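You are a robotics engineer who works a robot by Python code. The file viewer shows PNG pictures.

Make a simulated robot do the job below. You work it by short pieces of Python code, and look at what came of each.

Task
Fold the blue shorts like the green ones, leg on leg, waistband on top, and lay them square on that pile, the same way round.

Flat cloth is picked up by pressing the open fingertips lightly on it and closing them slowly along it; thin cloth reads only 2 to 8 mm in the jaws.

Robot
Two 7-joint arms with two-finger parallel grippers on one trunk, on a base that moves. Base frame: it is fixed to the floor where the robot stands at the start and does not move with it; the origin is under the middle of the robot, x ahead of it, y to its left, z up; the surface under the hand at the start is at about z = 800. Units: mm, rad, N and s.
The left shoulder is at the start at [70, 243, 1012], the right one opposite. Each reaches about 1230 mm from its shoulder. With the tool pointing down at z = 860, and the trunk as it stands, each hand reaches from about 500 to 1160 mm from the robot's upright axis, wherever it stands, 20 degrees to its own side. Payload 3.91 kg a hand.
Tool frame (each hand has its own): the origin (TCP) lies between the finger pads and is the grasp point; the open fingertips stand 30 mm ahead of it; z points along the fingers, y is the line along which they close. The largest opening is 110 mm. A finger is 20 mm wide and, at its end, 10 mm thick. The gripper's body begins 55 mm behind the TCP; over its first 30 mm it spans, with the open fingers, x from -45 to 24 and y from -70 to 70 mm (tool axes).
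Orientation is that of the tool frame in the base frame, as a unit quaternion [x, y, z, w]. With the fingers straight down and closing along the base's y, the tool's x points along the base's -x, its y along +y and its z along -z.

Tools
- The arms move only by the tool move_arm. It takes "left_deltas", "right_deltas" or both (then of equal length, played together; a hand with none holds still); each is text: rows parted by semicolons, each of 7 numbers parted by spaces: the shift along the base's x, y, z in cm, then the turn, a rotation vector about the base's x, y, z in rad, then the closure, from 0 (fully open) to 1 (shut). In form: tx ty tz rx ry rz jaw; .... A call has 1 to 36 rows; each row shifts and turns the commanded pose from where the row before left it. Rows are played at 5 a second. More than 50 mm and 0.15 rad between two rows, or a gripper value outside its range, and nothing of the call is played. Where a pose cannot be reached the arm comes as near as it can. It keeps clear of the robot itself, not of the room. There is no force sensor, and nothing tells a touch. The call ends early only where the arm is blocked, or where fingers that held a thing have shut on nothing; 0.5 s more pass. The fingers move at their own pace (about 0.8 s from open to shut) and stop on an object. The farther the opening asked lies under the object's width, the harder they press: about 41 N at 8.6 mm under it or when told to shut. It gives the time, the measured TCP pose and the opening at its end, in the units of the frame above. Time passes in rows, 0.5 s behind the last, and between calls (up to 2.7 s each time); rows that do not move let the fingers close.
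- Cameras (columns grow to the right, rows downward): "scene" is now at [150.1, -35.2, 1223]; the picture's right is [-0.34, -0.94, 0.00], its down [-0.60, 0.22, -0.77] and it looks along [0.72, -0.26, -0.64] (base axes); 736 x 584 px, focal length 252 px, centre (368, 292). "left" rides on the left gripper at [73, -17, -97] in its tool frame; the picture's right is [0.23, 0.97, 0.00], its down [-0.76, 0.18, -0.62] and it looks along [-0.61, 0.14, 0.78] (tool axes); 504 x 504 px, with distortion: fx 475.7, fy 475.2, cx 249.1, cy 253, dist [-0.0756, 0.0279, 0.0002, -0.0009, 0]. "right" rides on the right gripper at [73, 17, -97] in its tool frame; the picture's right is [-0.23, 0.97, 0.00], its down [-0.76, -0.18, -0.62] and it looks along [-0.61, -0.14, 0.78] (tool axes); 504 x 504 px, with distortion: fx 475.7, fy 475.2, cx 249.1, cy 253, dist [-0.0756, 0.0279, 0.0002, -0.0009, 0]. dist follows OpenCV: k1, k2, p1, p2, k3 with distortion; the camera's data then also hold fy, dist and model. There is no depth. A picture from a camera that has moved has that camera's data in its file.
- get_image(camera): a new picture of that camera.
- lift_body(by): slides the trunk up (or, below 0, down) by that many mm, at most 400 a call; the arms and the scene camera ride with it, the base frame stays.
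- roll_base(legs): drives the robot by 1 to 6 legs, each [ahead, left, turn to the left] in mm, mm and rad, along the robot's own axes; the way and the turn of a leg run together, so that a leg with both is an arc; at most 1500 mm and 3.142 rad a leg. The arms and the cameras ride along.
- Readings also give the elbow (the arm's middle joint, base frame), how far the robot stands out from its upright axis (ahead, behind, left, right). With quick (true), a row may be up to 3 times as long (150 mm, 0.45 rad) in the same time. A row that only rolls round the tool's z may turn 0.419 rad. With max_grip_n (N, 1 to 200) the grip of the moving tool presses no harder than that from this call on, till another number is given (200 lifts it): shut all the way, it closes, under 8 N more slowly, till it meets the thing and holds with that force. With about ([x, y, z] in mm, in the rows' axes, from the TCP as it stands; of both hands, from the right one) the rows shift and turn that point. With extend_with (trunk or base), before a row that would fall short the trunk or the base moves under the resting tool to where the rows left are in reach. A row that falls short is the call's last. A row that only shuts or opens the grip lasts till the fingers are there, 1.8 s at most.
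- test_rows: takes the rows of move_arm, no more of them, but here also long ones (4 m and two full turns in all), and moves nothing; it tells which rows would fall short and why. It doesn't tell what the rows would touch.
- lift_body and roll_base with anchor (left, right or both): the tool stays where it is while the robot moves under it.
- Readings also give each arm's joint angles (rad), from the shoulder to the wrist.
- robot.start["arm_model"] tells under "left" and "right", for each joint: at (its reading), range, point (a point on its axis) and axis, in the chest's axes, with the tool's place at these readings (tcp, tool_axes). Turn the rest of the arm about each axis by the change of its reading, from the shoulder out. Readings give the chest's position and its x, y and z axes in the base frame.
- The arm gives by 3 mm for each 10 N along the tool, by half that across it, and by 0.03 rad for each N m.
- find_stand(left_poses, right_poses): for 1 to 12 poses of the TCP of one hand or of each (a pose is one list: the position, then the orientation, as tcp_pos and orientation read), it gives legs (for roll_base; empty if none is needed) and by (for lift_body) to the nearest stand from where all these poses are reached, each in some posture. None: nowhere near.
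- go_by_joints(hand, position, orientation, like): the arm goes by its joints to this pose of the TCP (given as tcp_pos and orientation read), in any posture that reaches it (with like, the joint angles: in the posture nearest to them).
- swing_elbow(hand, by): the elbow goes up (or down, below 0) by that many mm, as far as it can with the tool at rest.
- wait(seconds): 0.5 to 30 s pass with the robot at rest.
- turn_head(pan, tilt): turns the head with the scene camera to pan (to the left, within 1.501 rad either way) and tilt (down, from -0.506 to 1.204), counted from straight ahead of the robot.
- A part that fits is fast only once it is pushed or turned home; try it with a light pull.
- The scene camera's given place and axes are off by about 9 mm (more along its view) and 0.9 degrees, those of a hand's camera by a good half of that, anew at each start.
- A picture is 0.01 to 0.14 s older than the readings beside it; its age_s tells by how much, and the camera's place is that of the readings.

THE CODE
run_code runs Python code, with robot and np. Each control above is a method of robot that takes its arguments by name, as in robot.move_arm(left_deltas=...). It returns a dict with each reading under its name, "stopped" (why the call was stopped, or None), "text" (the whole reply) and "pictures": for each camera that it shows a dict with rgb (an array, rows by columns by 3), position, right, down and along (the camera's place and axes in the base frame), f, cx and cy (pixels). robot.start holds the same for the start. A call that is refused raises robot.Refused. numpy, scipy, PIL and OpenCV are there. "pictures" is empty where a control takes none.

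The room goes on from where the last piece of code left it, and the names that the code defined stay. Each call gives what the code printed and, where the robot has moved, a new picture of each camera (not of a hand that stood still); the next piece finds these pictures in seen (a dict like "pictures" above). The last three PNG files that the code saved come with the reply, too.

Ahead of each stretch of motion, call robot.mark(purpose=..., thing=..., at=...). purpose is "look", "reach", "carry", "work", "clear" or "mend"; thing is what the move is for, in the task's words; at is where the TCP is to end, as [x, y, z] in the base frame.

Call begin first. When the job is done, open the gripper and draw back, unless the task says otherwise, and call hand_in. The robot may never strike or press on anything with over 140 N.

Request:
begin()

```text
The code runs in /workdir/runs/start0.
clock: 0.0
left_tcp_pos: [825.1, 94.7, 1117.1]
left_orientation: [0.0, 1.0, 0.001, -0.001]
left_finger_gap: 109.9
left_joint angles: [2.037, 0.525, -1.691, 1.485, 1.957, -1.717, 0.965]
left_elbow: [507.0, 482.0, 1226.0]
right_tcp_pos: [602.9, -430.5, 1135.7]
right_orientation: [0.003, 1.0, 0.002, -0.001]
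right_finger_gap: 109.9
right_joint angles: [-0.201, 2.147, 0.51, 1.963, -0.955, 1.569, -2.534]
right_elbow: [164.0, -686.0, 1309.0]
trunk travel left (down, up): [-457.0, 483.0]
robot x, y, heading: [0.5, 0.3, 0.001]
stands out: [880.0, 270.0, 570.0, 790.0]
chest position: [8.5, -2.1, 1011.0]
chest axes: [[1.0, 0.0002, -0.0084], [-0.0002, 1.0, 0.0021], [0.0084, -0.0021, 1.0]]
head pan, tilt: [-0.347, 0.684]
at 0 s; pictures: scene, right, left
```

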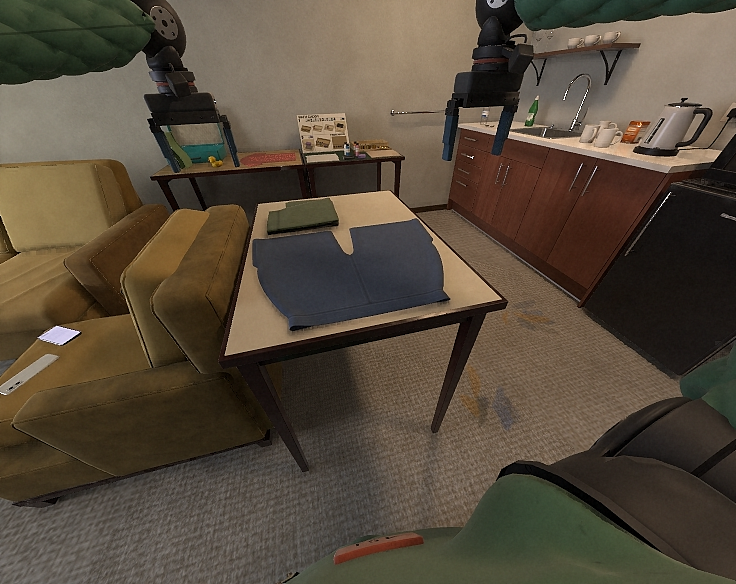

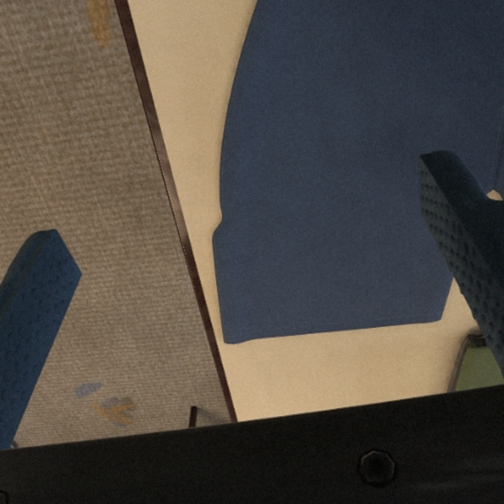

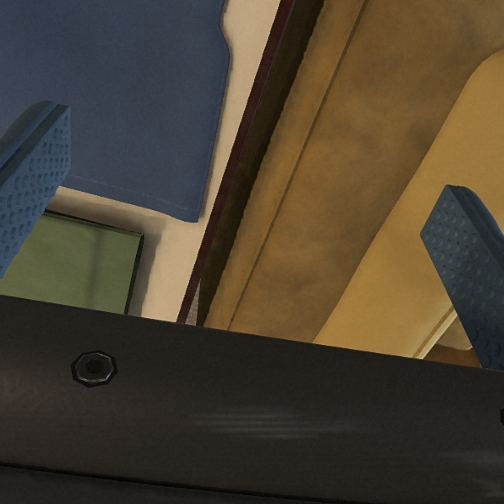

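```python
from PIL import Image
import cv2
print(robot.start.keys())
P=robot.start['pictures']
for k,v in P.items():
    print(k,{a:b for a,b in v.items() if a!='rgb'})
print(robot.start['text'])
print(robot.start['arm_model'])
im=Image.fromarray(P['scene']['rgb']).crop((210,170,520,380)).resize((1550,1050),Image.LANCZOS);im.save('a.png')
im=Image.fromarray(P['scene']['rgb']).crop((255,185,355,250)).resize((1400,910),Image.BICUBIC);im.save('b.png')
```

```text
dict_keys(['stopped', 'text', 'clock', 'left_tcp_pos', 'left_orientation', 'left_finger_gap', 'left_joint angles', 'left_elbow', 'right_tcp_pos', 'right_orientation', 'right_finger_gap', 'right_joint angles', 'right_elbow', 'trunk travel left (down, up)', 'robot x, y, heading', 'stands out', 'chest position', 'chest axes', 'head pan, tilt', 'pictures', 'arm_model'])
scene {'position': array([ 150.1,  -35.2, 1223. ]), 'right': array([-3.410e-01, -9.401e-01,  9.000e-04]), 'down': array([-0.6001,  0.217 , -0.7699]), 'along': array([ 0.7236, -0.2631, -0.6381]), 'f': 251.6, 'cx': 368.0, 'cy': 292.0, 'age_s': 0.025}
right {'position': array([ 530.7, -413.5, 1233.1]), 'right': array([0.2339, 0.9722, 0.0034]), 'down': array([ 0.762 , -0.1854,  0.6205]), 'along': array([ 0.6039, -0.1426, -0.7842]), 'f': 475.7, 'cx': 249.1, 'cy': 253.0, 'fy': 475.2, 'dist': array([-0.0756,  0.0279,  0.0002, -0.0009,  0.    ]), 'model': 'radial', 'age_s': 0.054}
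left {'position': array([ 752.3,   76.8, 1215. ]), 'right': array([-0.2255,  0.9742,  0.0033]), 'down': array([0.7634, 0.1746, 0.6219]), 'along': array([ 0.6053,  0.1428, -0.7831]), 'f': 475.7, 'cx': 249.1, 'cy': 253.0, 'fy': 475.2, 'dist': array([-0.0756,  0.0279,  0.0002, -0.0009,  0.    ]), 'model': 'radial', 'age_s': 0.027}
clock: 0.0
left_tcp_pos: [825.1, 94.7, 1117.1]
left_orientation: [0.0, 1.0, 0.001, -0.001]
left_finger_gap: 109.9
left_joint angles: [2.037, 0.525, -1.691, 1.485, 1.957, -1.717, 0.965]
left_elbow: [507.0, 482.0, 1226.0]
right_tcp_pos: [602.9, -430.5, 1135.7]
right_orientation: [0.003, 1.0, 0.002, -0.001]
right_finger_gap: 109.9
right_joint angles: [-0.201, 2.147, 0.51, 1.963, -0.955, 1.569, -2.534]
right_elbow: [164.0, -686.0, 1309.0]
trunk travel left (down, up): [-457.0, 483.0]
robot x, y, heading: [0.5, 0.3, 0.001]
stands out: [880.0, 270.0, 570.0, 790.0]
chest position: [8.5, -2.1, 1011.0]
chest axes: [[1.0, 0.0002, -0.0084], [-0.0002, 1.0, 0.0021], [0.0084, -0.0021, 1.0]]
head pan, tilt: [-0.347, 0.684]
{'left': {'at': [2.0361, 0.525, -1.69053, 1.48545, 1.95669, -1.71671, 0.96499], 'range': [[-1.15192, 2.96706], [-0.40143, 2.56563], [-2.56563, 2.56563], [0.03491, 2.51327], [-2.86234, 2.86234], [-2.00713, 2.00713], [-3.00197, 3.00197]], 'point': [[61.5, 158.0, 0.9], [61.5, 244.7, 0.7], [186.4, 326.1, 64.6], [496.3, 484.3, 218.2], [612.9, 375.7, 257.2], [803.3, 99.7, 310.1], [804.2, 99.6, 255.1]], 'axis': [[0.0, -1.0, 0.0021], [-0.4562, 0.0019, 0.8899], [-0.77, -0.5021, -0.3937], [0.3997, 0.1014, -0.911], [-0.5611, 0.813, -0.1557], [-0.822, -0.5694, -0.0108], [-0.0149, 0.0025, 0.9999]], 'slides': [False, False, False, False, False, False, False], 'tcp': [806.2, 99.3, 120.1], 'tool_axes': [[-0.9999, 0.0, -0.0149], [0.0001, 1.0, -0.0025], [0.0149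, -0.0025, -0.9999]]}, 'right': {'at': [-0.20106, 2.14658, 0.50894, 1.96419, -0.95557, 1.5694, -2.53422], 'range': [[-1.15192, 2.96706], [-0.40143, 2.56563], [-2.56563, 2.56563], [0.03491, 2.51327], [-2.86234, 2.86234], [-2.00713, 2.00713], [-3.00197, 3.00197]], 'point': [[61.4, -153.7, 1.6], [61.4, -240.3, 1.8], [78.4, -376.2, 88.8], [152.5, -683.5, 300.4], [301.0, -617.9, 323.7], [580.7, -425.6, 327.2], [581.5, -425.6, 272.2]], 'axis': [[0.0, -1.0, 0.0021], [-0.9815, 0.0004, 0.1914], [0.1042, -0.8376, 0.5362], [-0.3381, 0.4772, 0.8112], [0.8239, 0.5666, 0.0101], [-0.5665, 0.824, -0.0093], [0.0147, -0.0012, -0.9999]], 'slides': [False, False, False, False, False, False, False], 'tcp': [583.5, -425.8, 137.2], 'tool_axes': [[-0.9999, 0.0051, -0.0147], [0.0051, 1.0, -0.0011], [0.0147, -0.0012, -0.9999]]}}
at 0 s; pictures: a.png, b.png
```

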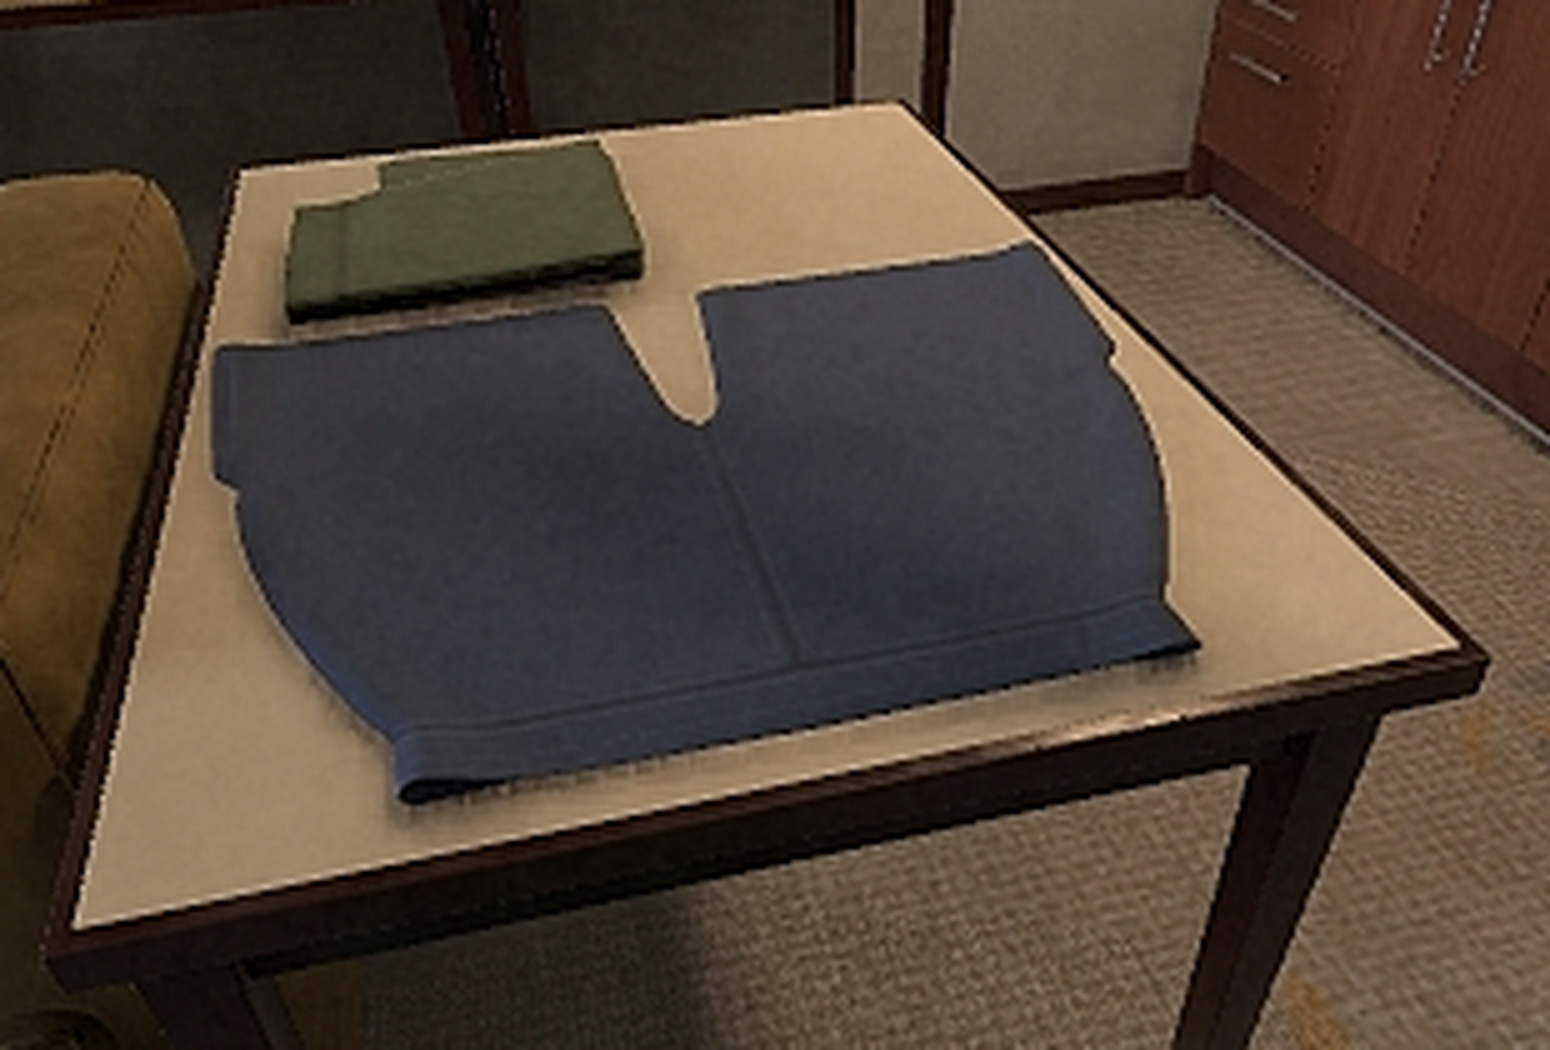

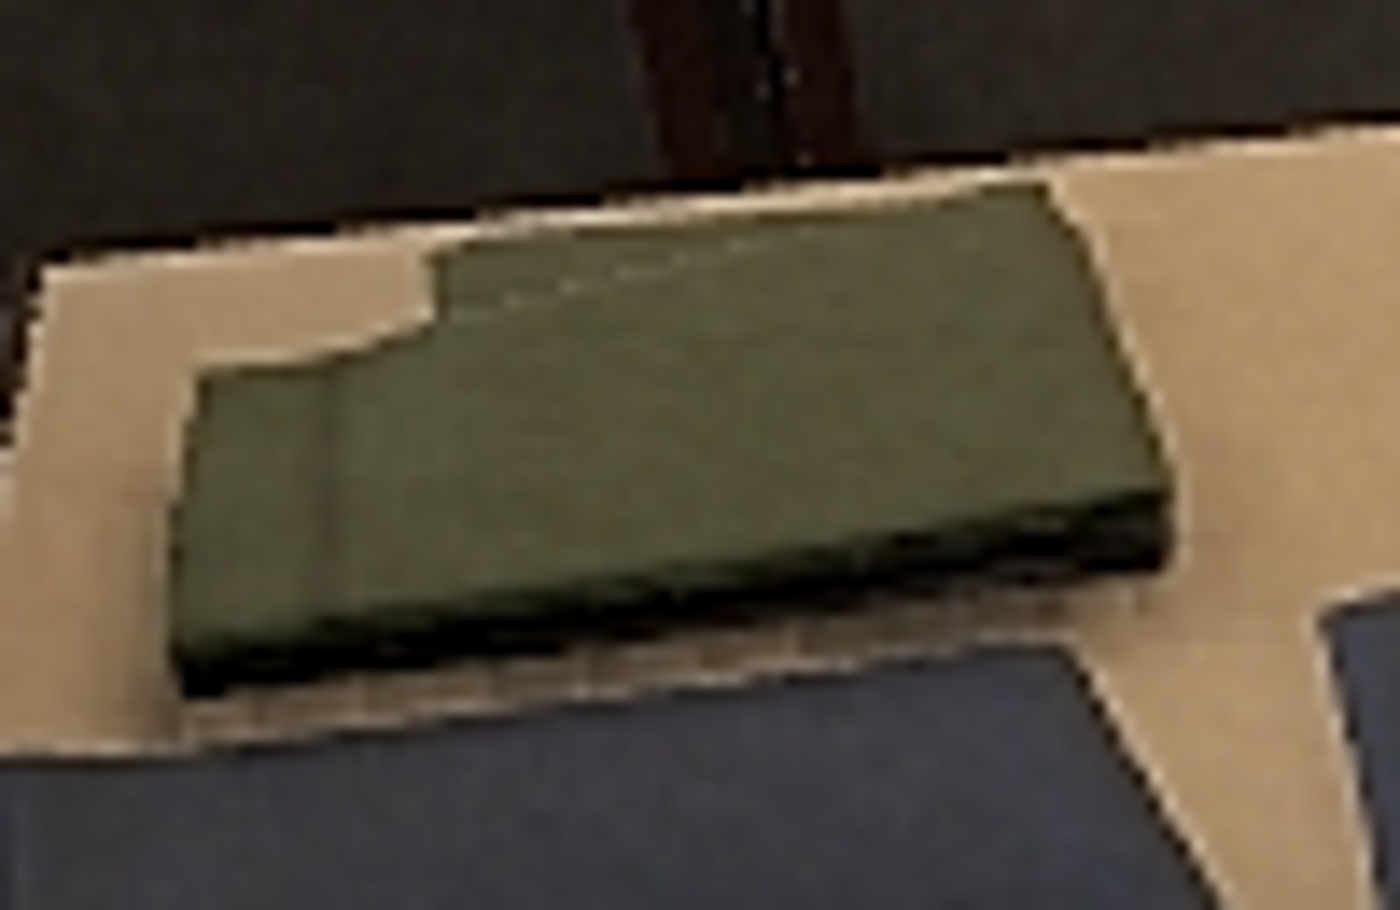

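```python
from PIL import ImageDraw
from scipy.spatial.transform import Rotation as Rot
def proj(c,X):
    X=np.asarray(X,float); d=X-c['position']
    x=d@c['right']; y=d@c['down']; z=d@c['along']
    x=x/z;y=y/z
    if 'dist' in c:
        k1,k2,p1,p2,k3=c['dist']; r2=x*x+y*y
        s=1+k1*r2+k2*r2*r2
        x,y=x*s+2*p1*x*y+p2*(r2+2*x*x), y*s+p1*(r2+2*y*y)+2*p2*x*y
    u=c['cx']+c['f']*x; v=c['cy']+c.get('fy',c['f'])*y
    u=np.where(z>0,u,-1e4)
    return np.stack([u,v],-1)
def ray(c,u,v):
    x=(u-c['cx'])/c['f']; y=(v-c['cy'])/c.get('fy',c['f'])
    if 'dist' in c:
        p=cv2.undistortPoints(np.array([[[x,y]]],float),np.eye(3),np.array(c['dist']))[0,0]; x,y=p
    d=x*c['right']+y*c['down']+c['along']; return d/np.linalg.norm(d)
def hit(c,u,v,z):
    d=ray(c,u,v); return c['position']+d*(z-c['position'][2])/d[2]
def tri(obs):
    A=np.zeros((3,3));b=np.zeros(3)
    for c,u,v in obs:
        d=ray(c,u,v);M=np.eye(3)-np.outer(d,d);A+=M;b+=M@c['position']
    X=np.linalg.solve(A,b)
    return X,[np.round(proj(c,X)-[u,v],1) for c,u,v in obs]
def ortho(c,z,xr=(400,1300),yr=(-600,250),s=1.2,grid=True,gain=1.0):
    xs=np.arange(xr[1],xr[0],-1/s); ys=np.arange(yr[1],yr[0],-1/s)
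    Y,X=np.meshgrid(ys,xs); uv=proj(c,np.stack([X,Y,np.full_like(X,z)],-1)).astype(np.float32)
    im=cv2.remap(np.asarray(c['rgb']).astype(np.float32),uv[...,0],uv[...,1],cv2.INTER_CUBIC)
    im=Image.fromarray(np.clip(im*gain,0,255).astype(np.uint8))
    if grid:
        d=ImageDraw.Draw(im,'RGBA')
        for x in range(int(np.ceil(xr[0]/50)*50),xr[1],50):
            d.line([(0,(xr[1]-x)*s),(im.width,(xr[1]-x)*s)],fill=(255,255,255,50)); d.text((2,(xr[1]-x)*s),str(x),fill='yellow')
        for y in range(int(np.ceil(yr[0]/50)*50),yr[1],50):
            d.line([((yr[1]-y)*s,0),((yr[1]-y)*s,im.height)],fill=(255,255,255,50)); d.text(((yr[1]-y)*s,2),str(y),fill='yellow')
    return im
def getc(name,n=1):
    r=robot.get_image(camera=name); c=dict(r['pictures'][name])
    if n>1:
        a=c['rgb'].astype(float)
        for i in range(n-1): a+=robot.get_image(camera=name)['pictures'][name]['rgb']
        c['rgb']=a/n
    return c
S0=getc('scene',6);L0=getc('left',4);R0=getc('right',4)
ortho(S0,800,gain=1.4).save('a.png');ortho(L0,800,gain=1.3).save('b.png');ortho(R0,800,gain=1.3).save('c.png')
def sc(u,v): return (210+u/5-0.5,170+v/5-0.5)
print(tri([(S0,*sc(215,348)),(L0,198,221)]))
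print(tri([(S0,*sc(1030,242)),(R0,225,343)]))
print(tri([(S0,*sc(700,292)),(R0,441,320)]))
print(tri([(S0,*sc(1112,352)),(R0,213,236)]))
print(tri([(S0,*sc(288,300)),(L0,141,235)]))
```

```text
(array([1046.68763912,   82.26353015,  797.1054611 ]), [array([-2.3,  0.7]), array([-7.5, -0.1])])
(array([1019.04229206, -562.05536515,  793.74689512]), [array([0.5, 0.3]), array([1.3, 1.1])])
(array([1029.38748331, -274.50037594,  797.88982727]), [array([-1. , -1.3]), array([-3.3, -3.6])])
(array([ 836.63947112, -528.3291484 ,  791.51499539]), [array([ 0., -0.]), array([-0.,  0.])])
(array([1065.66687864,   26.67262153,  815.12332729]), [array([-2. ,  0.9]), array([-7.4,  0.6])])
at 0 s; pictures: a.png, b.png, c.png
```

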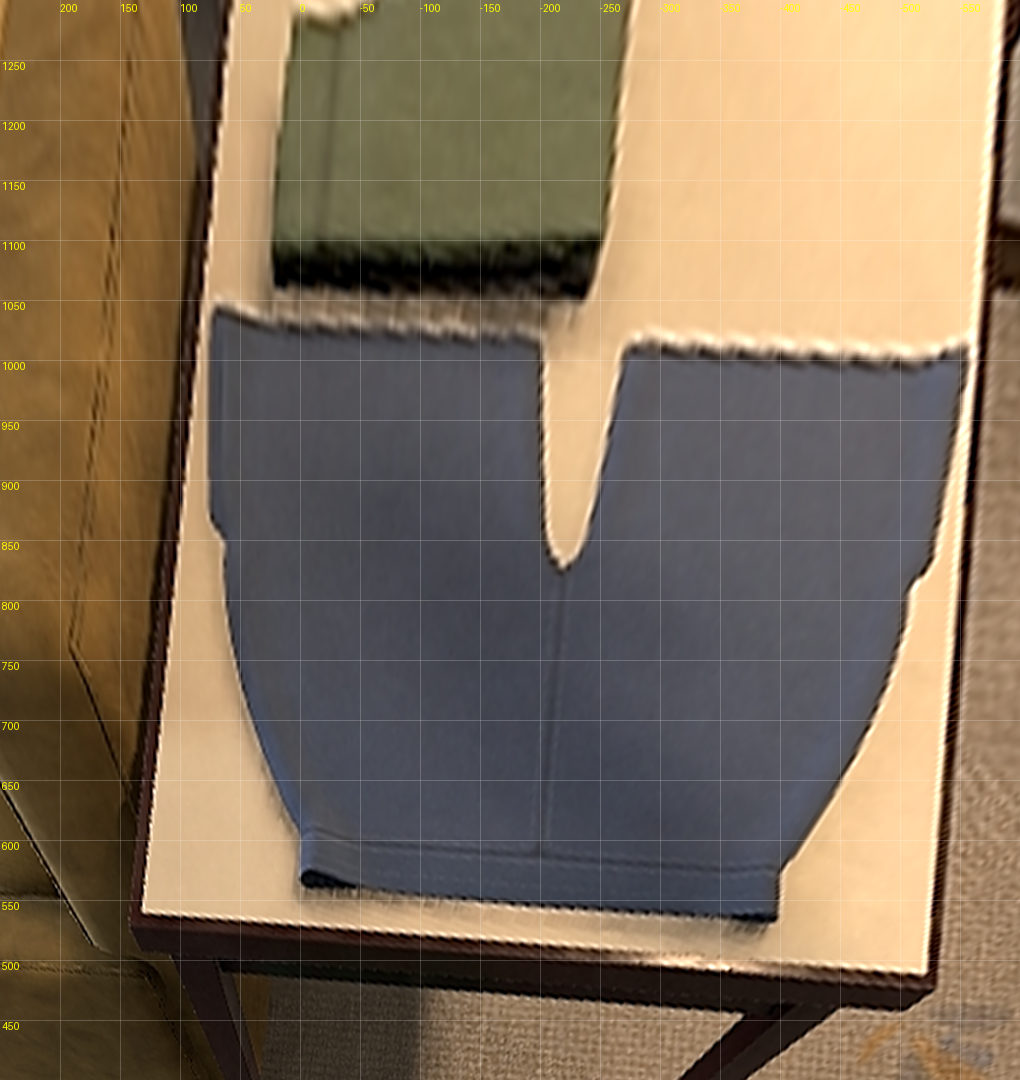

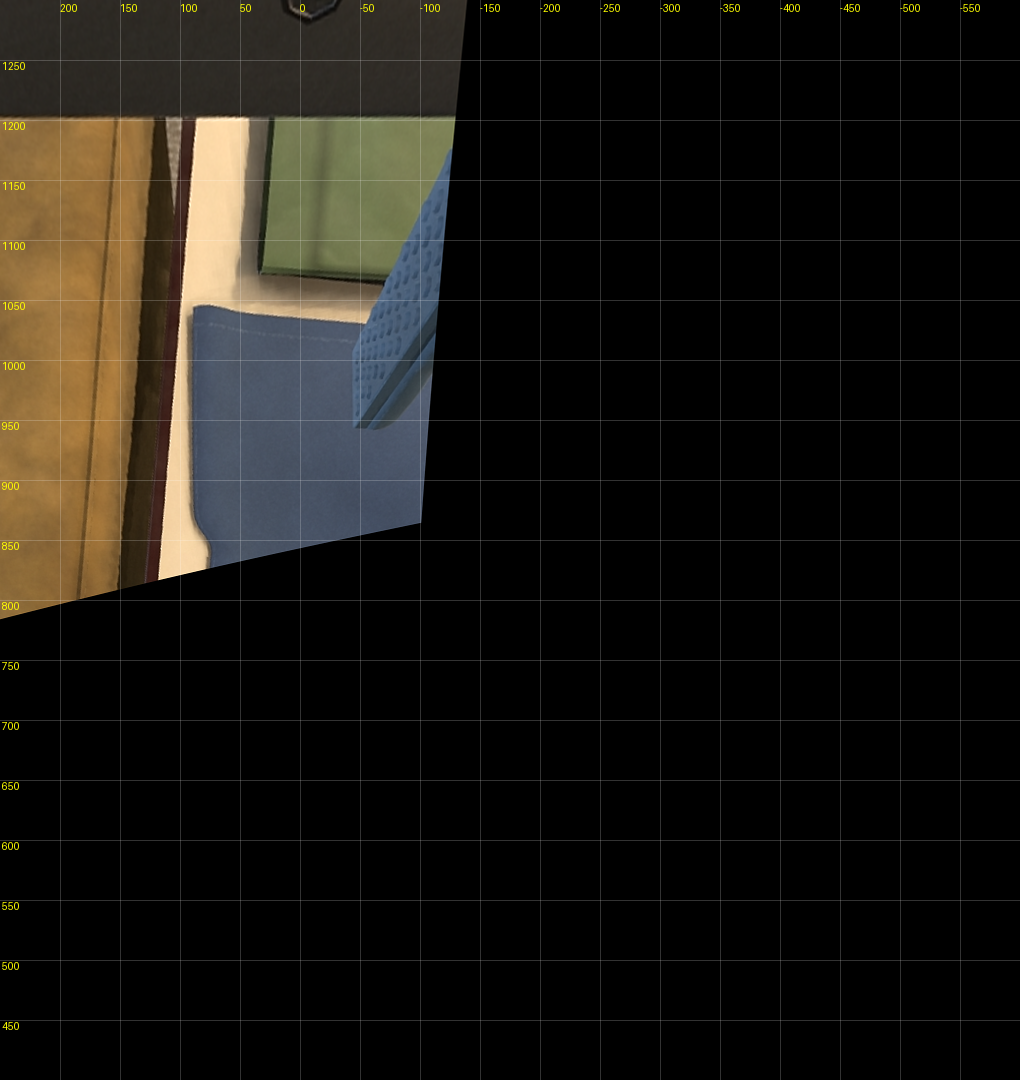

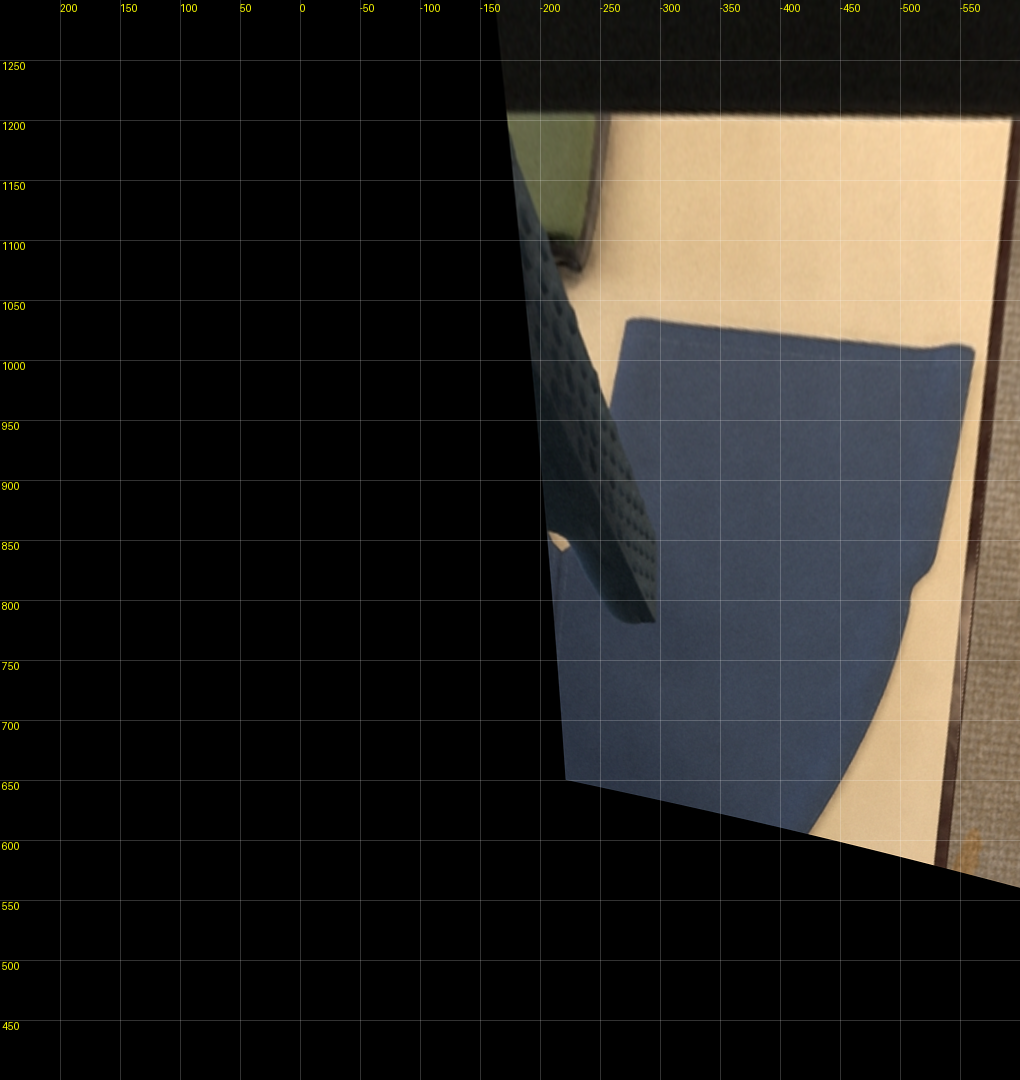

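```python
ortho(S0,820,xr=(950,1550),yr=(-400,150),s=2,gain=1.5).save('a.png')
Image.fromarray(np.clip(S0['rgb'].astype(float)**0.8*3.6,0,255).astype(np.uint8)).crop((255,185,355,250)).resize((1400,910),Image.BICUBIC).save('b.png')
Image.fromarray(np.clip(L0['rgb'].astype(float)**0.8*3.6,0,255).astype(np.uint8)).crop((0,150,250,340)).resize((1250,950),Image.BICUBIC).save('c.png')
for p in [(243,172),(905,104),(1460,646),(75,928)]: print(hit(S0,*sc(*p),797))
```

```text
[1400.34351464   47.42974478  797.        ]
[1369.73733976 -602.06680633  797.        ]
[ 491.01905988 -524.64629999  797.        ]
[543.26104356 132.55097436 797.        ]
at 0 s; pictures: a.png, b.png, c.png
```

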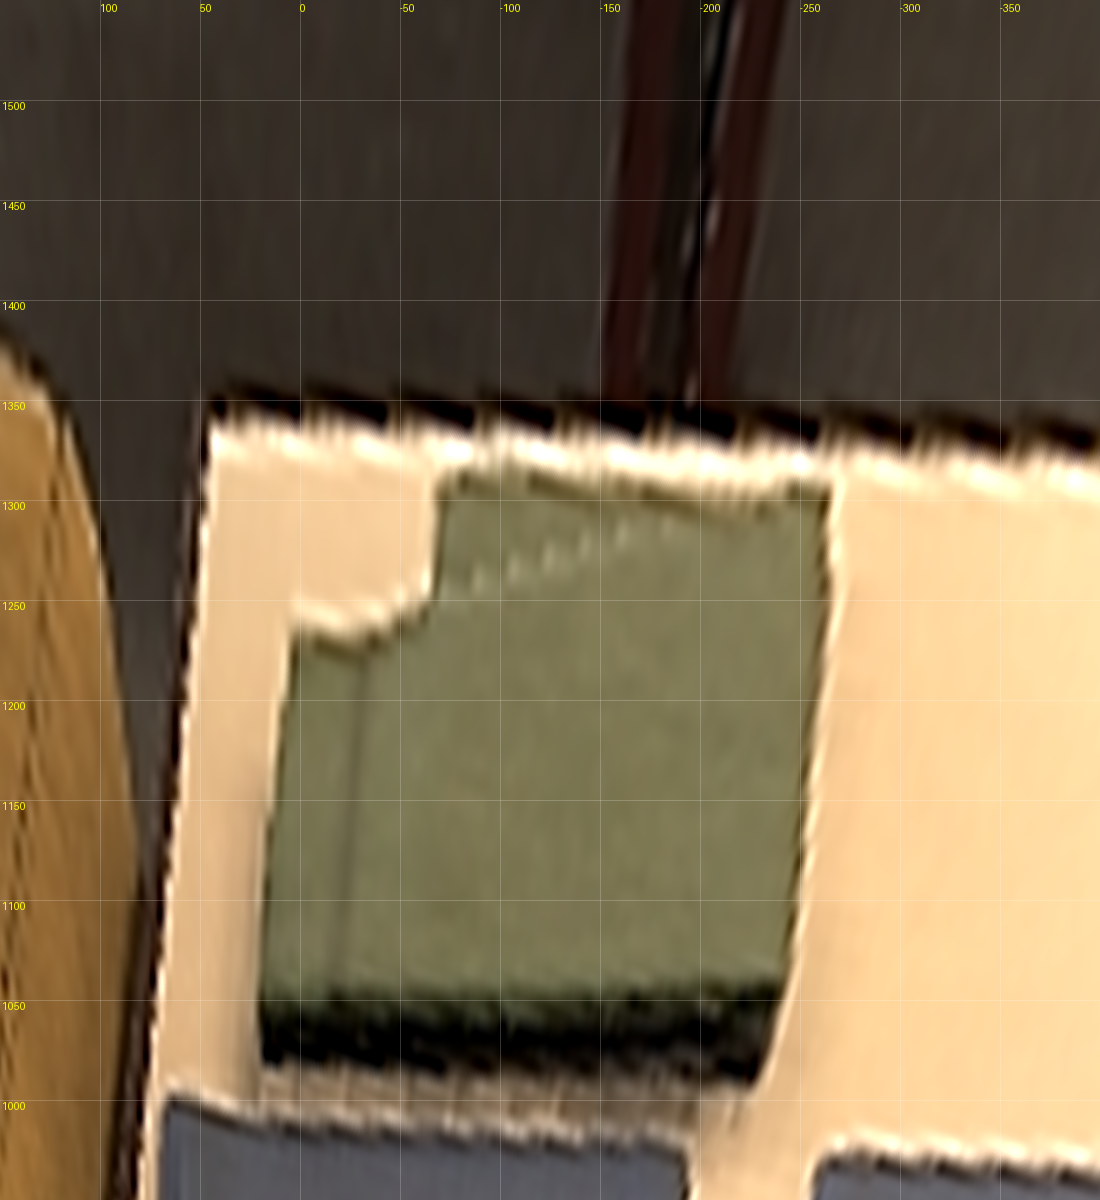

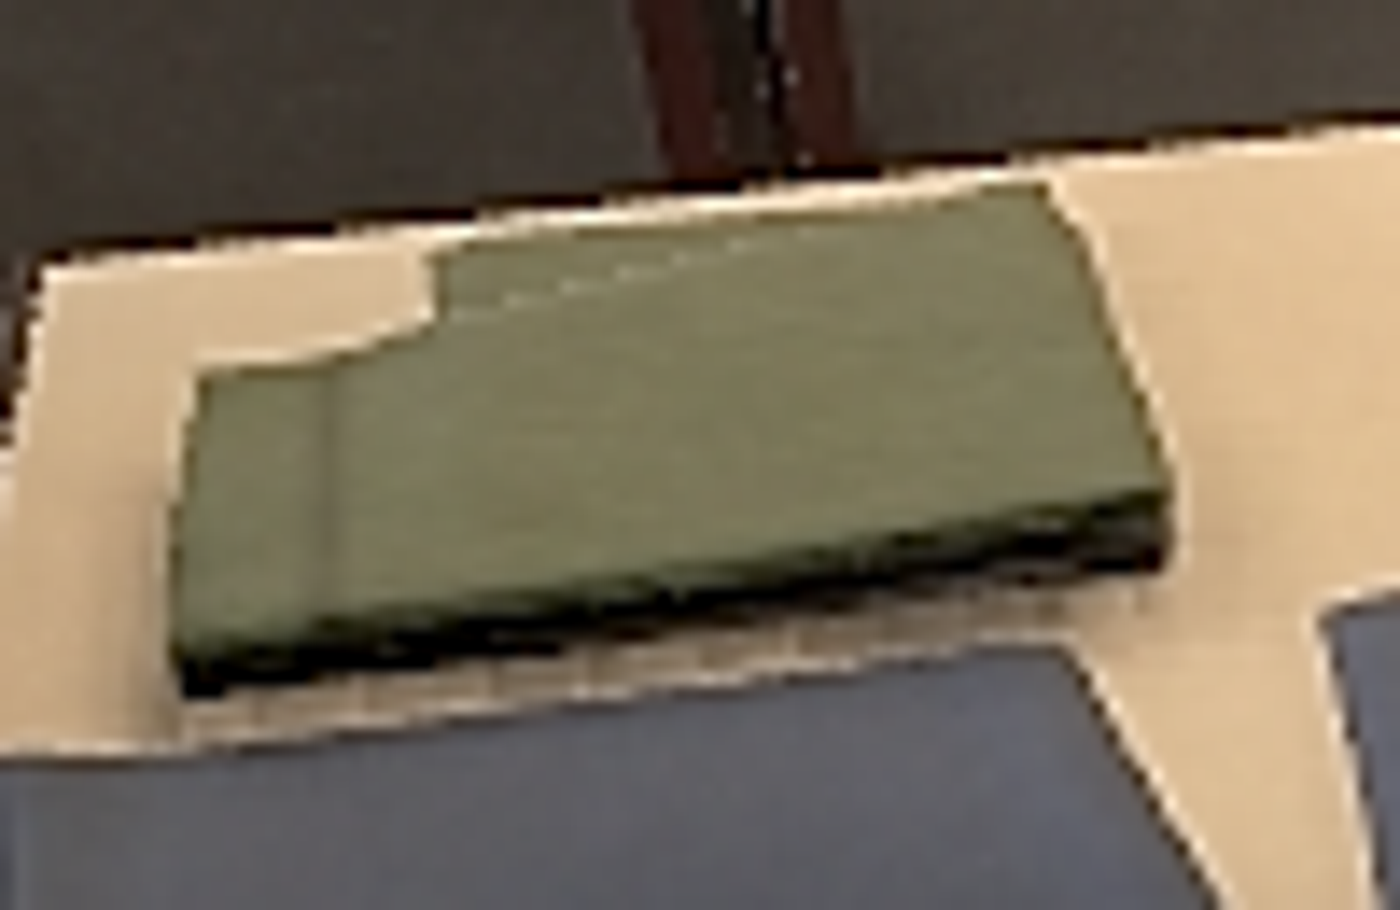

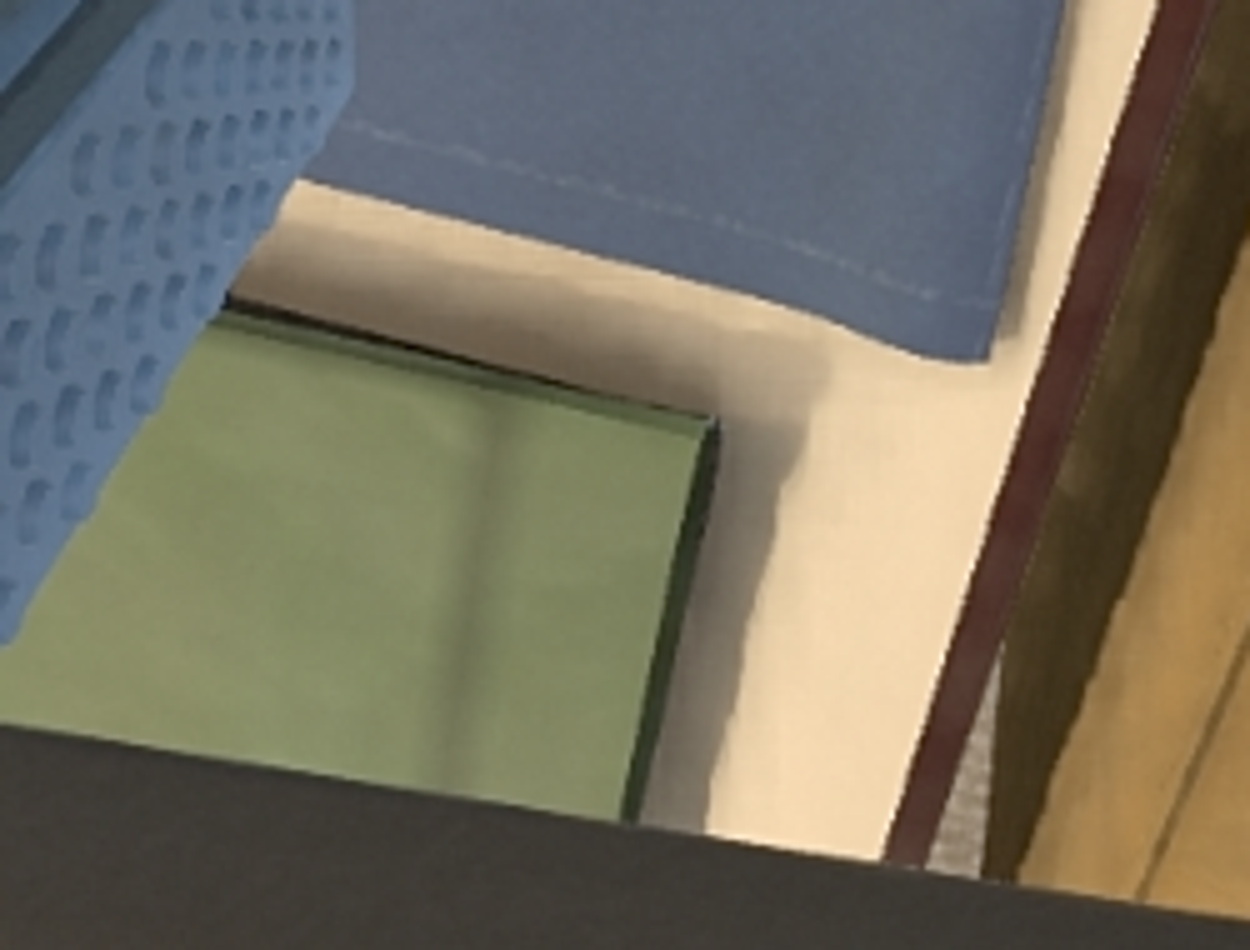

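```python
R0q=Rot.from_quat([0,1,0,0])
def ori(yaw=0,tilt=0,lean=0):
    # yaw about z; tilt about the yawed x (positive: fingers point to +y); lean: fingers point to +x
    return Rot.from_euler('z',yaw,degrees=True)*Rot.from_euler('x',tilt,degrees=True)*Rot.from_euler('y',-lean,degrees=True)*R0q
cmd={h:[np.array(robot.start[h+'_tcp_pos'],float),Rot.from_quat(robot.start[h+'_orientation']),110.] for h in('left','right')}
def rows(h,poses,start=None):
    p,R,g=start or cmd[h]; out=[]
    for q,Q,gg in poses:
        d=(np.array(q,float)-p)/10; r=(Q*R.inv()).as_rotvec()
        out.append('%.3f %.3f %.3f %.5f %.5f %.5f %.4f'%(*d,*r,np.clip(1-gg/110,0,1))); p=np.array(q,float);R=Q
    return '; '.join(out)
def ease(n):
    t=np.arange(1,n+1)/n; return 0.5*t+0.5*(3*t*t-2*t**3) if n>2 else t
def seg(a,b,n,e=True):
    ts=ease(n) if e else np.arange(1,n+1)/n
    rv=(b[1]*a[1].inv()).as_rotvec()
    return [[np.array(a[0])*(1-t)+np.array(b[0])*t,Rot.from_rotvec(rv*t)*a[1],a[2]*(1-t)+b[2]*t] for t in ts]
def show(r):
    print('stopped',r['stopped'])
    for h in('left','right'):
        print(h,r[h+'_tcp_pos'],'cmd',np.round(cmd[h][0],1),'gap',r[h+'_finger_gap'],'rot err',np.round((Rot.from_quat(r[h+'_orientation'])*cmd[h][1].inv()).as_rotvec(),3),'elbow',r[h+'_elbow'],r[h+'_joint angles'])
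def mv(L=None,R=None,**k):
    a={}
    if L: a['left_deltas']=rows('left',L)
    if R: a['right_deltas']=rows('right',R)
    r=robot.move_arm(**a,**k)
    if L: cmd['left']=list(L[-1])
    if R: cmd['right']=list(R[-1])
    show(r); return r
def test(L=None,R=None):
    a={}
    if L: a['left_deltas']=rows('left',L)
    if R: a['right_deltas']=rows('right',R)
    r=robot.test_rows(**a); print(r['text']); return r
yaw=-3.5
def arc(c,rad,ang,tilt,z0=830):
    u=np.array([-np.sin(np.radians(yaw)),np.cos(np.radians(yaw)),0])
    Q=ori(yaw,tilt); tip=np.array([c[0],c[1],800.])-u*rad*np.cos(np.radians(ang))+np.array([0,0,rad*np.sin(np.radians(ang))])
    return [tip-Q.apply([0,0,30]),Q,0]
L=[[[565,-375,920],ori(yaw),50],[[565,-375,830],ori(yaw),50]]+[arc((575,-200),160,a,t) for a,t in[(30,0),(60,0),(90,-10),(120,-25),(150,-35),(173,-45)]]
R=[[[990,-540,920],ori(yaw),50],[[990,-540,830],ori(yaw),50]]+[arc((1005,-235),285,a,t) for a,t in[(30,0),(60,0),(90,-10),(120,-25),(150,-35),(176,-45)]]
r=test(L,R); print({k:v for k,v in r.items() if k not in('text',)})
for p in [(290,583),(400,528),(340,542),(480,495),(585,305),(450,208),(305,470),(434,432)]: print(p,hit(S0,*p,0).round())
```

```text
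right hand would fall short: row 2, 4, 5, 6, 7, 8 (row 2: joint 1, 7 at its end (1 is at the shoulder); short by 45.0 mm and 0.0 rad; no clear posture reaches the last pose from here; it does with the base 71.0 mm ahead and 71.0 to the left; it does with the tool turned by [0.349, -0.279, 0.262] rad about the base axes; with extend_with the robot looks for a place from which the rows are in reach)
{'stopped': None, 'right hand would fall short': 'row 2, 4, 5, 6, 7, 8 (row 2: joint 1, 7 at its end (1 is at the shoulder); short by 45.0 mm and 0.0 rad; no clear posture reaches the last pose from here; it does with the base 71.0 mm ahead and 71.0 to the left; it does with the tool turned by [0.349, -0.279, 0.262] rad about the base axes; with extend_with the robot looks for a place from which the rows are in reach)', 'pictures': {}}
(290, 583) [258. 188.   0.]
(400, 528) [ 256. -196.    0.]
(340, 542) [294.  15.   0.]
(480, 495) [ 235. -527.    0.]
(585, 305) [  870. -1955.     0.]
(450, 208) [ 2761. -2097.     0.]
(305, 470) [548.  95.   0.]
(434, 432) [ 494. -481.   -0.]
at 0 s; pictures: scene
```

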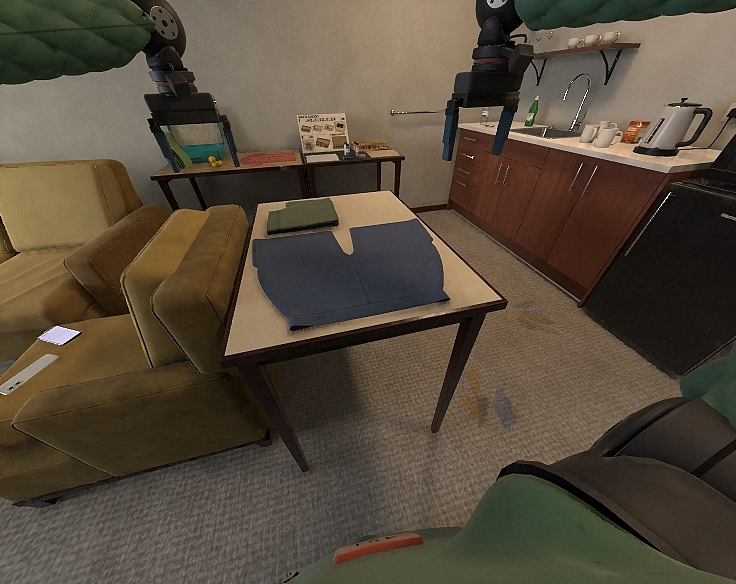

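```python
AM=robot.start['arm_model']
def fk(h,q,full=False):
    m=AM[h]; T=np.eye(4); pts=[]
    for i in range(7):
        p=np.array(m['point'][i]);a=np.array(m['axis'][i]);a=a/np.linalg.norm(a)
        pts.append((T@np.r_[p,1])[:3])
        M=np.eye(4);M[:3,:3]=Rot.from_rotvec(a*(q[i]-m['at'][i])).as_matrix();M[:3,3]=p-M[:3,:3]@p;T=T@M
    P=(T@np.r_[m['tcp'],1])[:3];Rm=T[:3,:3]@np.array(m['tool_axes']).T
    return (P,Rm,pts) if full else (P,Rm)
for h in AM:
    p=np.array(AM[h]['point']);print(h,np.linalg.norm(p[3]-p[1]),np.linalg.norm(p[5]-p[3]),np.linalg.norm(np.array(AM[h]['tcp'])-p[5]))
def tob(poses,b):
    Rb=Rot.from_euler('z',-b[2]); return [[Rb.apply(np.array(p,float)-[b[0],b[1],0]),Rb*Q,g] for p,Q,g in poses]
def flip(P): return [[p,Q*Rot.from_euler('z',180,degrees=True),g] for p,Q,g in P]
Rf=[[[800,-480,1030],ori(-90),80]]+flip(R)
Lf=[[[700,-140,1030],ori(0),80]]+L
for b in [(0,0,0),(60,0,0),(100,0,0),(100,-100,0),(60,0,0.15)]:
    print(b); test(tob(Lf,b),tob(Rf,b))
print('camera to robot')
for b in [(100,-100,0),(100,-200,0),(60,-100,-0.2),(100,-200,-0.2)]:
    print(b); test(tob(L,b),tob(R,b))
```

```text
left 542.0013376367258 500.6113961946931 190.02255129326102
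right 542.1138349092374 500.5855471345532 190.02073571060606
(0, 0, 0)
right hand would fall short: row 5, 6, 7, 8, 9 (row 5: joint 1, 2 at its end (1 is at the shoulder); short by 33.0 mm and 0.0 rad; no clear posture reaches the last pose from here; it does with the base 71.0 mm ahead and 71.0 to the left; it does with the tool turned by [0.349, -0.279, 0.262] rad about the base axes; with extend_with the robot looks for a place from which the rows are in reach)
(60, 0, 0)
right hand would fall short: row 6, 7, 8, 9 (row 6: joint 1, 2 at its end (1 is at the shoulder); short by 68.0 mm and 0.07 rad; another posture of the arm reaches the last pose; with extend_with the robot looks for a place from which the rows are in reach)
(100, 0, 0)
right hand would fall short: row 6, 7, 8, 9 (row 6: joint 1, 2 at its end (1 is at the shoulder); short by 23.0 mm and 0.035 rad; another posture of the arm reaches the last pose; with extend_with the robot looks for a place from which the rows are in reach)
(100, -100, 0)
right hand would fall short: row 6, 7, 8, 9 (row 6: joint 1, 2 at its end (1 is at the shoulder); short by 96.0 mm and 0.105 rad; another posture of the arm reaches the last pose; with extend_with the robot looks for a place from which the rows are in reach)
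(60, 0, 0.15)
right hand would fall short: row 7, 8, 9 (row 7: joint 1, 2 at its end (1 is at the shoulder); short by 85.0 mm and 0.157 rad; another posture of the arm reaches the last pose; with extend_with the robot looks for a place from which the rows are in reach)
camera to robot
(100, -100, 0)
right hand would fall short: row 5, 6, 7, 8 (row 5: joint 1, 2 at its end (1 is at the shoulder); short by 96.0 mm and 0.105 rad; another posture of the arm reaches the last pose; with extend_with the robot looks for a place from which the rows are in reach)
(100, -200, 0)
right hand would fall short: row 4, 5, 6, 7, 8 (row 4: joint 1, 2 at its end (1 is at the shoulder); short by 26.0 mm and 0.0 rad; no clear posture reaches the last pose from here; it does with the base 200.0 mm ahead and 0.0 to the left; with extend_with the robot looks for a place from which the rows are in reach)
(60, -100, -0.2)
right hand would fall short: row 1, 2, 3, 4, 5, 6, 7, 8 (row 1: joint 1, 2 at its end (1 is at the shoulder); short by 65.0 mm and 0.017 rad; no clear posture reaches the last pose from here; it does with the base 141.0 mm ahead and 141.0 to the left; with extend_with the robot looks for a place from which the rows are in reach)
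(100, -200, -0.2)
left hand would fall short: row 7, 8 (row 7: joint 4 at its end (1 is at the shoulder); short by 89.0 mm and 0.175 rad; the last pose is in reach with the trunk moved by 50.0 mm; with extend_with the robot looks for a place from which the rows are in reach)
right hand would fall short: row 1, 2, 3, 4, 5, 6, 7, 8 (row 1: joint 1, 2 at its end (1 is at the shoulder); short by 66.0 mm and 0.017 rad; no clear posture reaches the last pose from here; it does with the base 141.0 mm ahead and 141.0 to the left; with extend_with the robot looks for a place from which the rows are in reach)
at 0 s; pictures: scene
```

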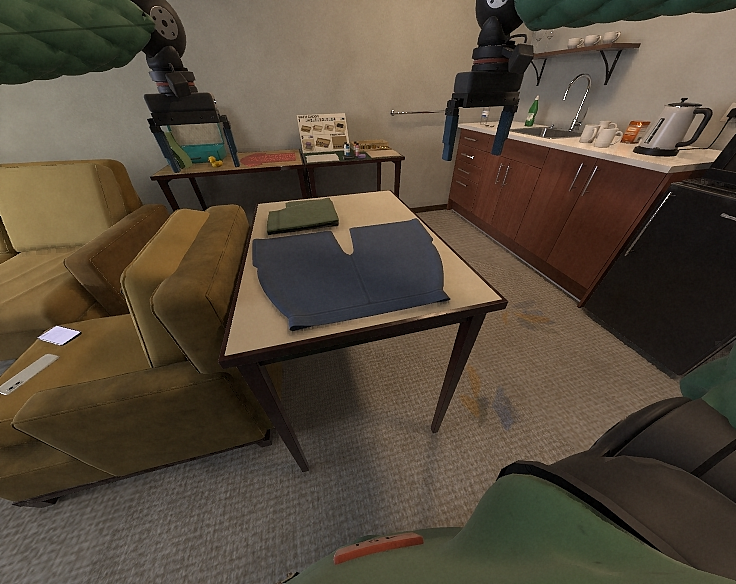

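```python
from scipy.optimize import least_squares
CH=np.array(robot.start['chest position'],float); CA=np.array(robot.start['chest axes']).T
def fkb(h,q,dz=0):
    P,Rm,pts=fk(h,q,True); return CH+[0,0,dz]+CA@P, CA@Rm,[CH+[0,0,dz]+CA@p for p in pts]
def ik(h,p,Q,q0,w=2.0,dz=0,qref=None):
    lo,hi=np.array(AM[h]['range']).T; qref=q0 if qref is None else qref
    def f(q):
        P,Rm,pts=fkb(h,q,dz); return np.r_[P-p,300*(Rot.from_matrix(Rm)*Q.inv()).as_rotvec(),w*(q-qref)]
    s=least_squares(f,np.clip(q0,lo+.031,hi-.031),bounds=(lo+.03,hi-.03)); return s.x,np.linalg.norm(s.fun[:6])
q0=np.array(robot.start['right_joint angles']); print(fkb('right',q0)[0],fkb('left',robot.start['left_joint angles'])[0])
rng=np.random.default_rng(0); lo,hi=np.array(AM['right']['range']).T
for yw in(-3.5,-183.5):
  print('yaw',yw); out=[]
  for i in range(60):
    q,e=ik('right',np.array([990,-540,930.]),ori(yw),rng.uniform(lo,hi),w=0.5)
    if e<2 and q[1]<1.4:
        el=fkb('right',q)[2][3]
        Ps=np.array([fkb('right',q0+(q-q0)*t)[0] for t in np.linspace(0,1,21)]); a,b=Ps[0],Ps[-1]; u=(b-a)/np.linalg.norm(b-a)
        s=np.clip((Ps-a)@u,0,np.linalg.norm(b-a)); dev=np.linalg.norm(Ps-a-s[:,None]*u,axis=1).max()
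        out.append((dev,q.round(2),el.round(),Ps[:,2].min().round()))
  for o in sorted(out,key=lambda o:o[0])[:14]: print(o)
```

```text
[ 593.57925392 -427.9114874  1143.30131643] [ 815.72404125   97.32551212 1125.06082634]
yaw -3.5
(np.float64(313.56680357757995), array([ 1.92,  0.68, -2.14,  0.88,  2.  , -1.49,  0.16]), array([ 490., -558., 1145.]), np.float64(775.0))
(np.float64(320.29636107484816), array([ 1.9 ,  0.69, -2.09,  0.88,  1.96, -1.51,  0.17]), array([ 490., -561., 1137.]), np.float64(783.0))
(np.float64(334.2635864631286), array([ 1.91,  0.69, -2.11,  0.88, -1.17,  1.5 , -2.97]), array([ 490., -560., 1140.]), np.float64(749.0))
(np.float64(341.15403038140107), array([ 1.79,  0.72, -1.81,  0.88, -1.39,  1.6 , -2.94]), array([ 491., -573., 1096.]), np.float64(783.0))
(np.float64(341.6391501620453), array([ 1.78,  0.72, -1.79,  0.88, -1.4 ,  1.61, -2.94]), array([ 491., -574., 1094.]), np.float64(786.0))
(np.float64(345.83168786396345), array([ 1.71,  0.73, -1.63,  0.88, -1.51,  1.67, -2.93]), array([ 493., -576., 1070.]), np.float64(800.0))
(np.float64(359.4249190357122), array([ 1.53,  0.71, -1.19,  0.88, -1.82,  1.82, -2.95]), array([ 503., -568., 1007.]), np.float64(834.0))
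(np.float64(360.4223774913148), array([ 1.52,  0.71, -1.17,  0.88, -1.84,  1.83, -2.95]), array([ 504., -567., 1004.]), np.float64(835.0))
(np.float64(362.5446302344135), array([ 1.78,  0.72, -1.79,  0.88,  1.74, -1.61,  0.2 ]), array([ 491., -574., 1093.]), np.float64(822.0))
(np.float64(367.8986841232533), array([ 1.45,  0.68, -1.  ,  0.88, -1.97,  1.88, -2.97]), array([ 510., -558.,  980.]), np.float64(845.0))
(np.float64(367.9031904617068), array([ 1.45,  0.68, -1.  ,  0.88, -1.97,  1.88, -2.97]), array([ 510., -558.,  980.]), np.float64(845.0))
(np.float64(374.24416993882676), array([ 1.74,  0.73, -1.69,  0.88,  1.67, -1.64,  0.21]), array([ 492., -575., 1080.]), np.float64(832.0))
(np.float64(382.85672549295685), array([ 1.71,  0.73, -1.63,  0.88,  1.63, -1.67,  0.21]), array([ 493., -576., 1070.]), np.float64(840.0))
(np.float64(416.61622498792804), array([ 1.59,  0.72, -1.34,  0.88,  1.43, -1.76,  0.2 ]), array([ 499., -573., 1029.]), np.float64(861.0))
yaw -183.5
(np.float64(331.1435988403135), array([ 2.03,  0.6 , -2.47,  0.88, -0.88,  1.38,  0.1 ]), array([ 494., -529., 1189.]), np.float64(698.0))
(np.float64(331.91085509070075), array([ 2.05,  0.58, -2.54,  0.88, -0.82,  1.36,  0.08]), array([ 496., -521., 1198.]), np.float64(687.0))
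(np.float64(331.91125543774547), array([ 2.05,  0.58, -2.54,  0.88, -0.82,  1.36,  0.08]), array([ 496., -521., 1198.]), np.float64(687.0))
(np.float64(337.2697846327899), array([ 1.86,  0.71, -1.97,  0.88, -1.27,  1.55,  0.19]), array([ 490., -567., 1120.]), np.float64(765.0))
(np.float64(338.8978582483732), array([ 1.83,  0.71, -1.9 ,  0.88, -1.32,  1.57,  0.19]), array([ 490., -570., 1110.]), np.float64(773.0))
(np.float64(339.07746169302885), array([ 1.82,  0.72, -1.89,  0.88, -1.33,  1.58,  0.19]), array([ 490., -571., 1109.]), np.float64(774.0))
(np.float64(339.461710571258), array([ 1.82,  0.72, -1.88,  0.88, -1.34,  1.58,  0.2 ]), array([ 491., -571., 1106.]), np.float64(776.0))
(np.float64(340.82738182955296), array([ 1.8 ,  0.72, -1.82,  0.88, -1.38,  1.6 ,  0.2 ]), array([ 491., -573., 1098.]), np.float64(782.0))
(np.float64(343.3131732558877), array([ 1.75,  0.73, -1.73,  0.88, -1.44,  1.63,  0.2 ]), array([ 492., -575., 1084.]), np.float64(792.0))
(np.float64(347.588988650681), array([ 1.83,  0.71, -1.9 ,  0.88,  1.82, -1.57, -2.95]), array([ 490., -570., 1109.]), np.float64(808.0))
(np.float64(349.2915601069799), array([ 1.66,  0.73, -1.5 ,  0.88, -1.6 ,  1.71,  0.21]), array([ 495., -576., 1052.]), np.float64(811.0))
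(np.float64(356.1064162977371), array([ 1.56,  0.72, -1.28,  0.88, -1.76,  1.79,  0.2 ]), array([ 501., -572., 1019.]), np.float64(828.0))
(np.float64(357.75989842323173), array([ 1.55,  0.71, -1.23,  0.88, -1.79,  1.8 ,  0.2 ]), array([ 502., -570., 1013.]), np.float64(831.0))
(np.float64(362.3656598493579), array([ 1.5 ,  0.7 , -1.12,  0.88, -1.88,  1.84,  0.19]), array([ 505., -565.,  997.]), np.float64(838.0))
at 0 s; pictures: none, as the robot has not moved
```

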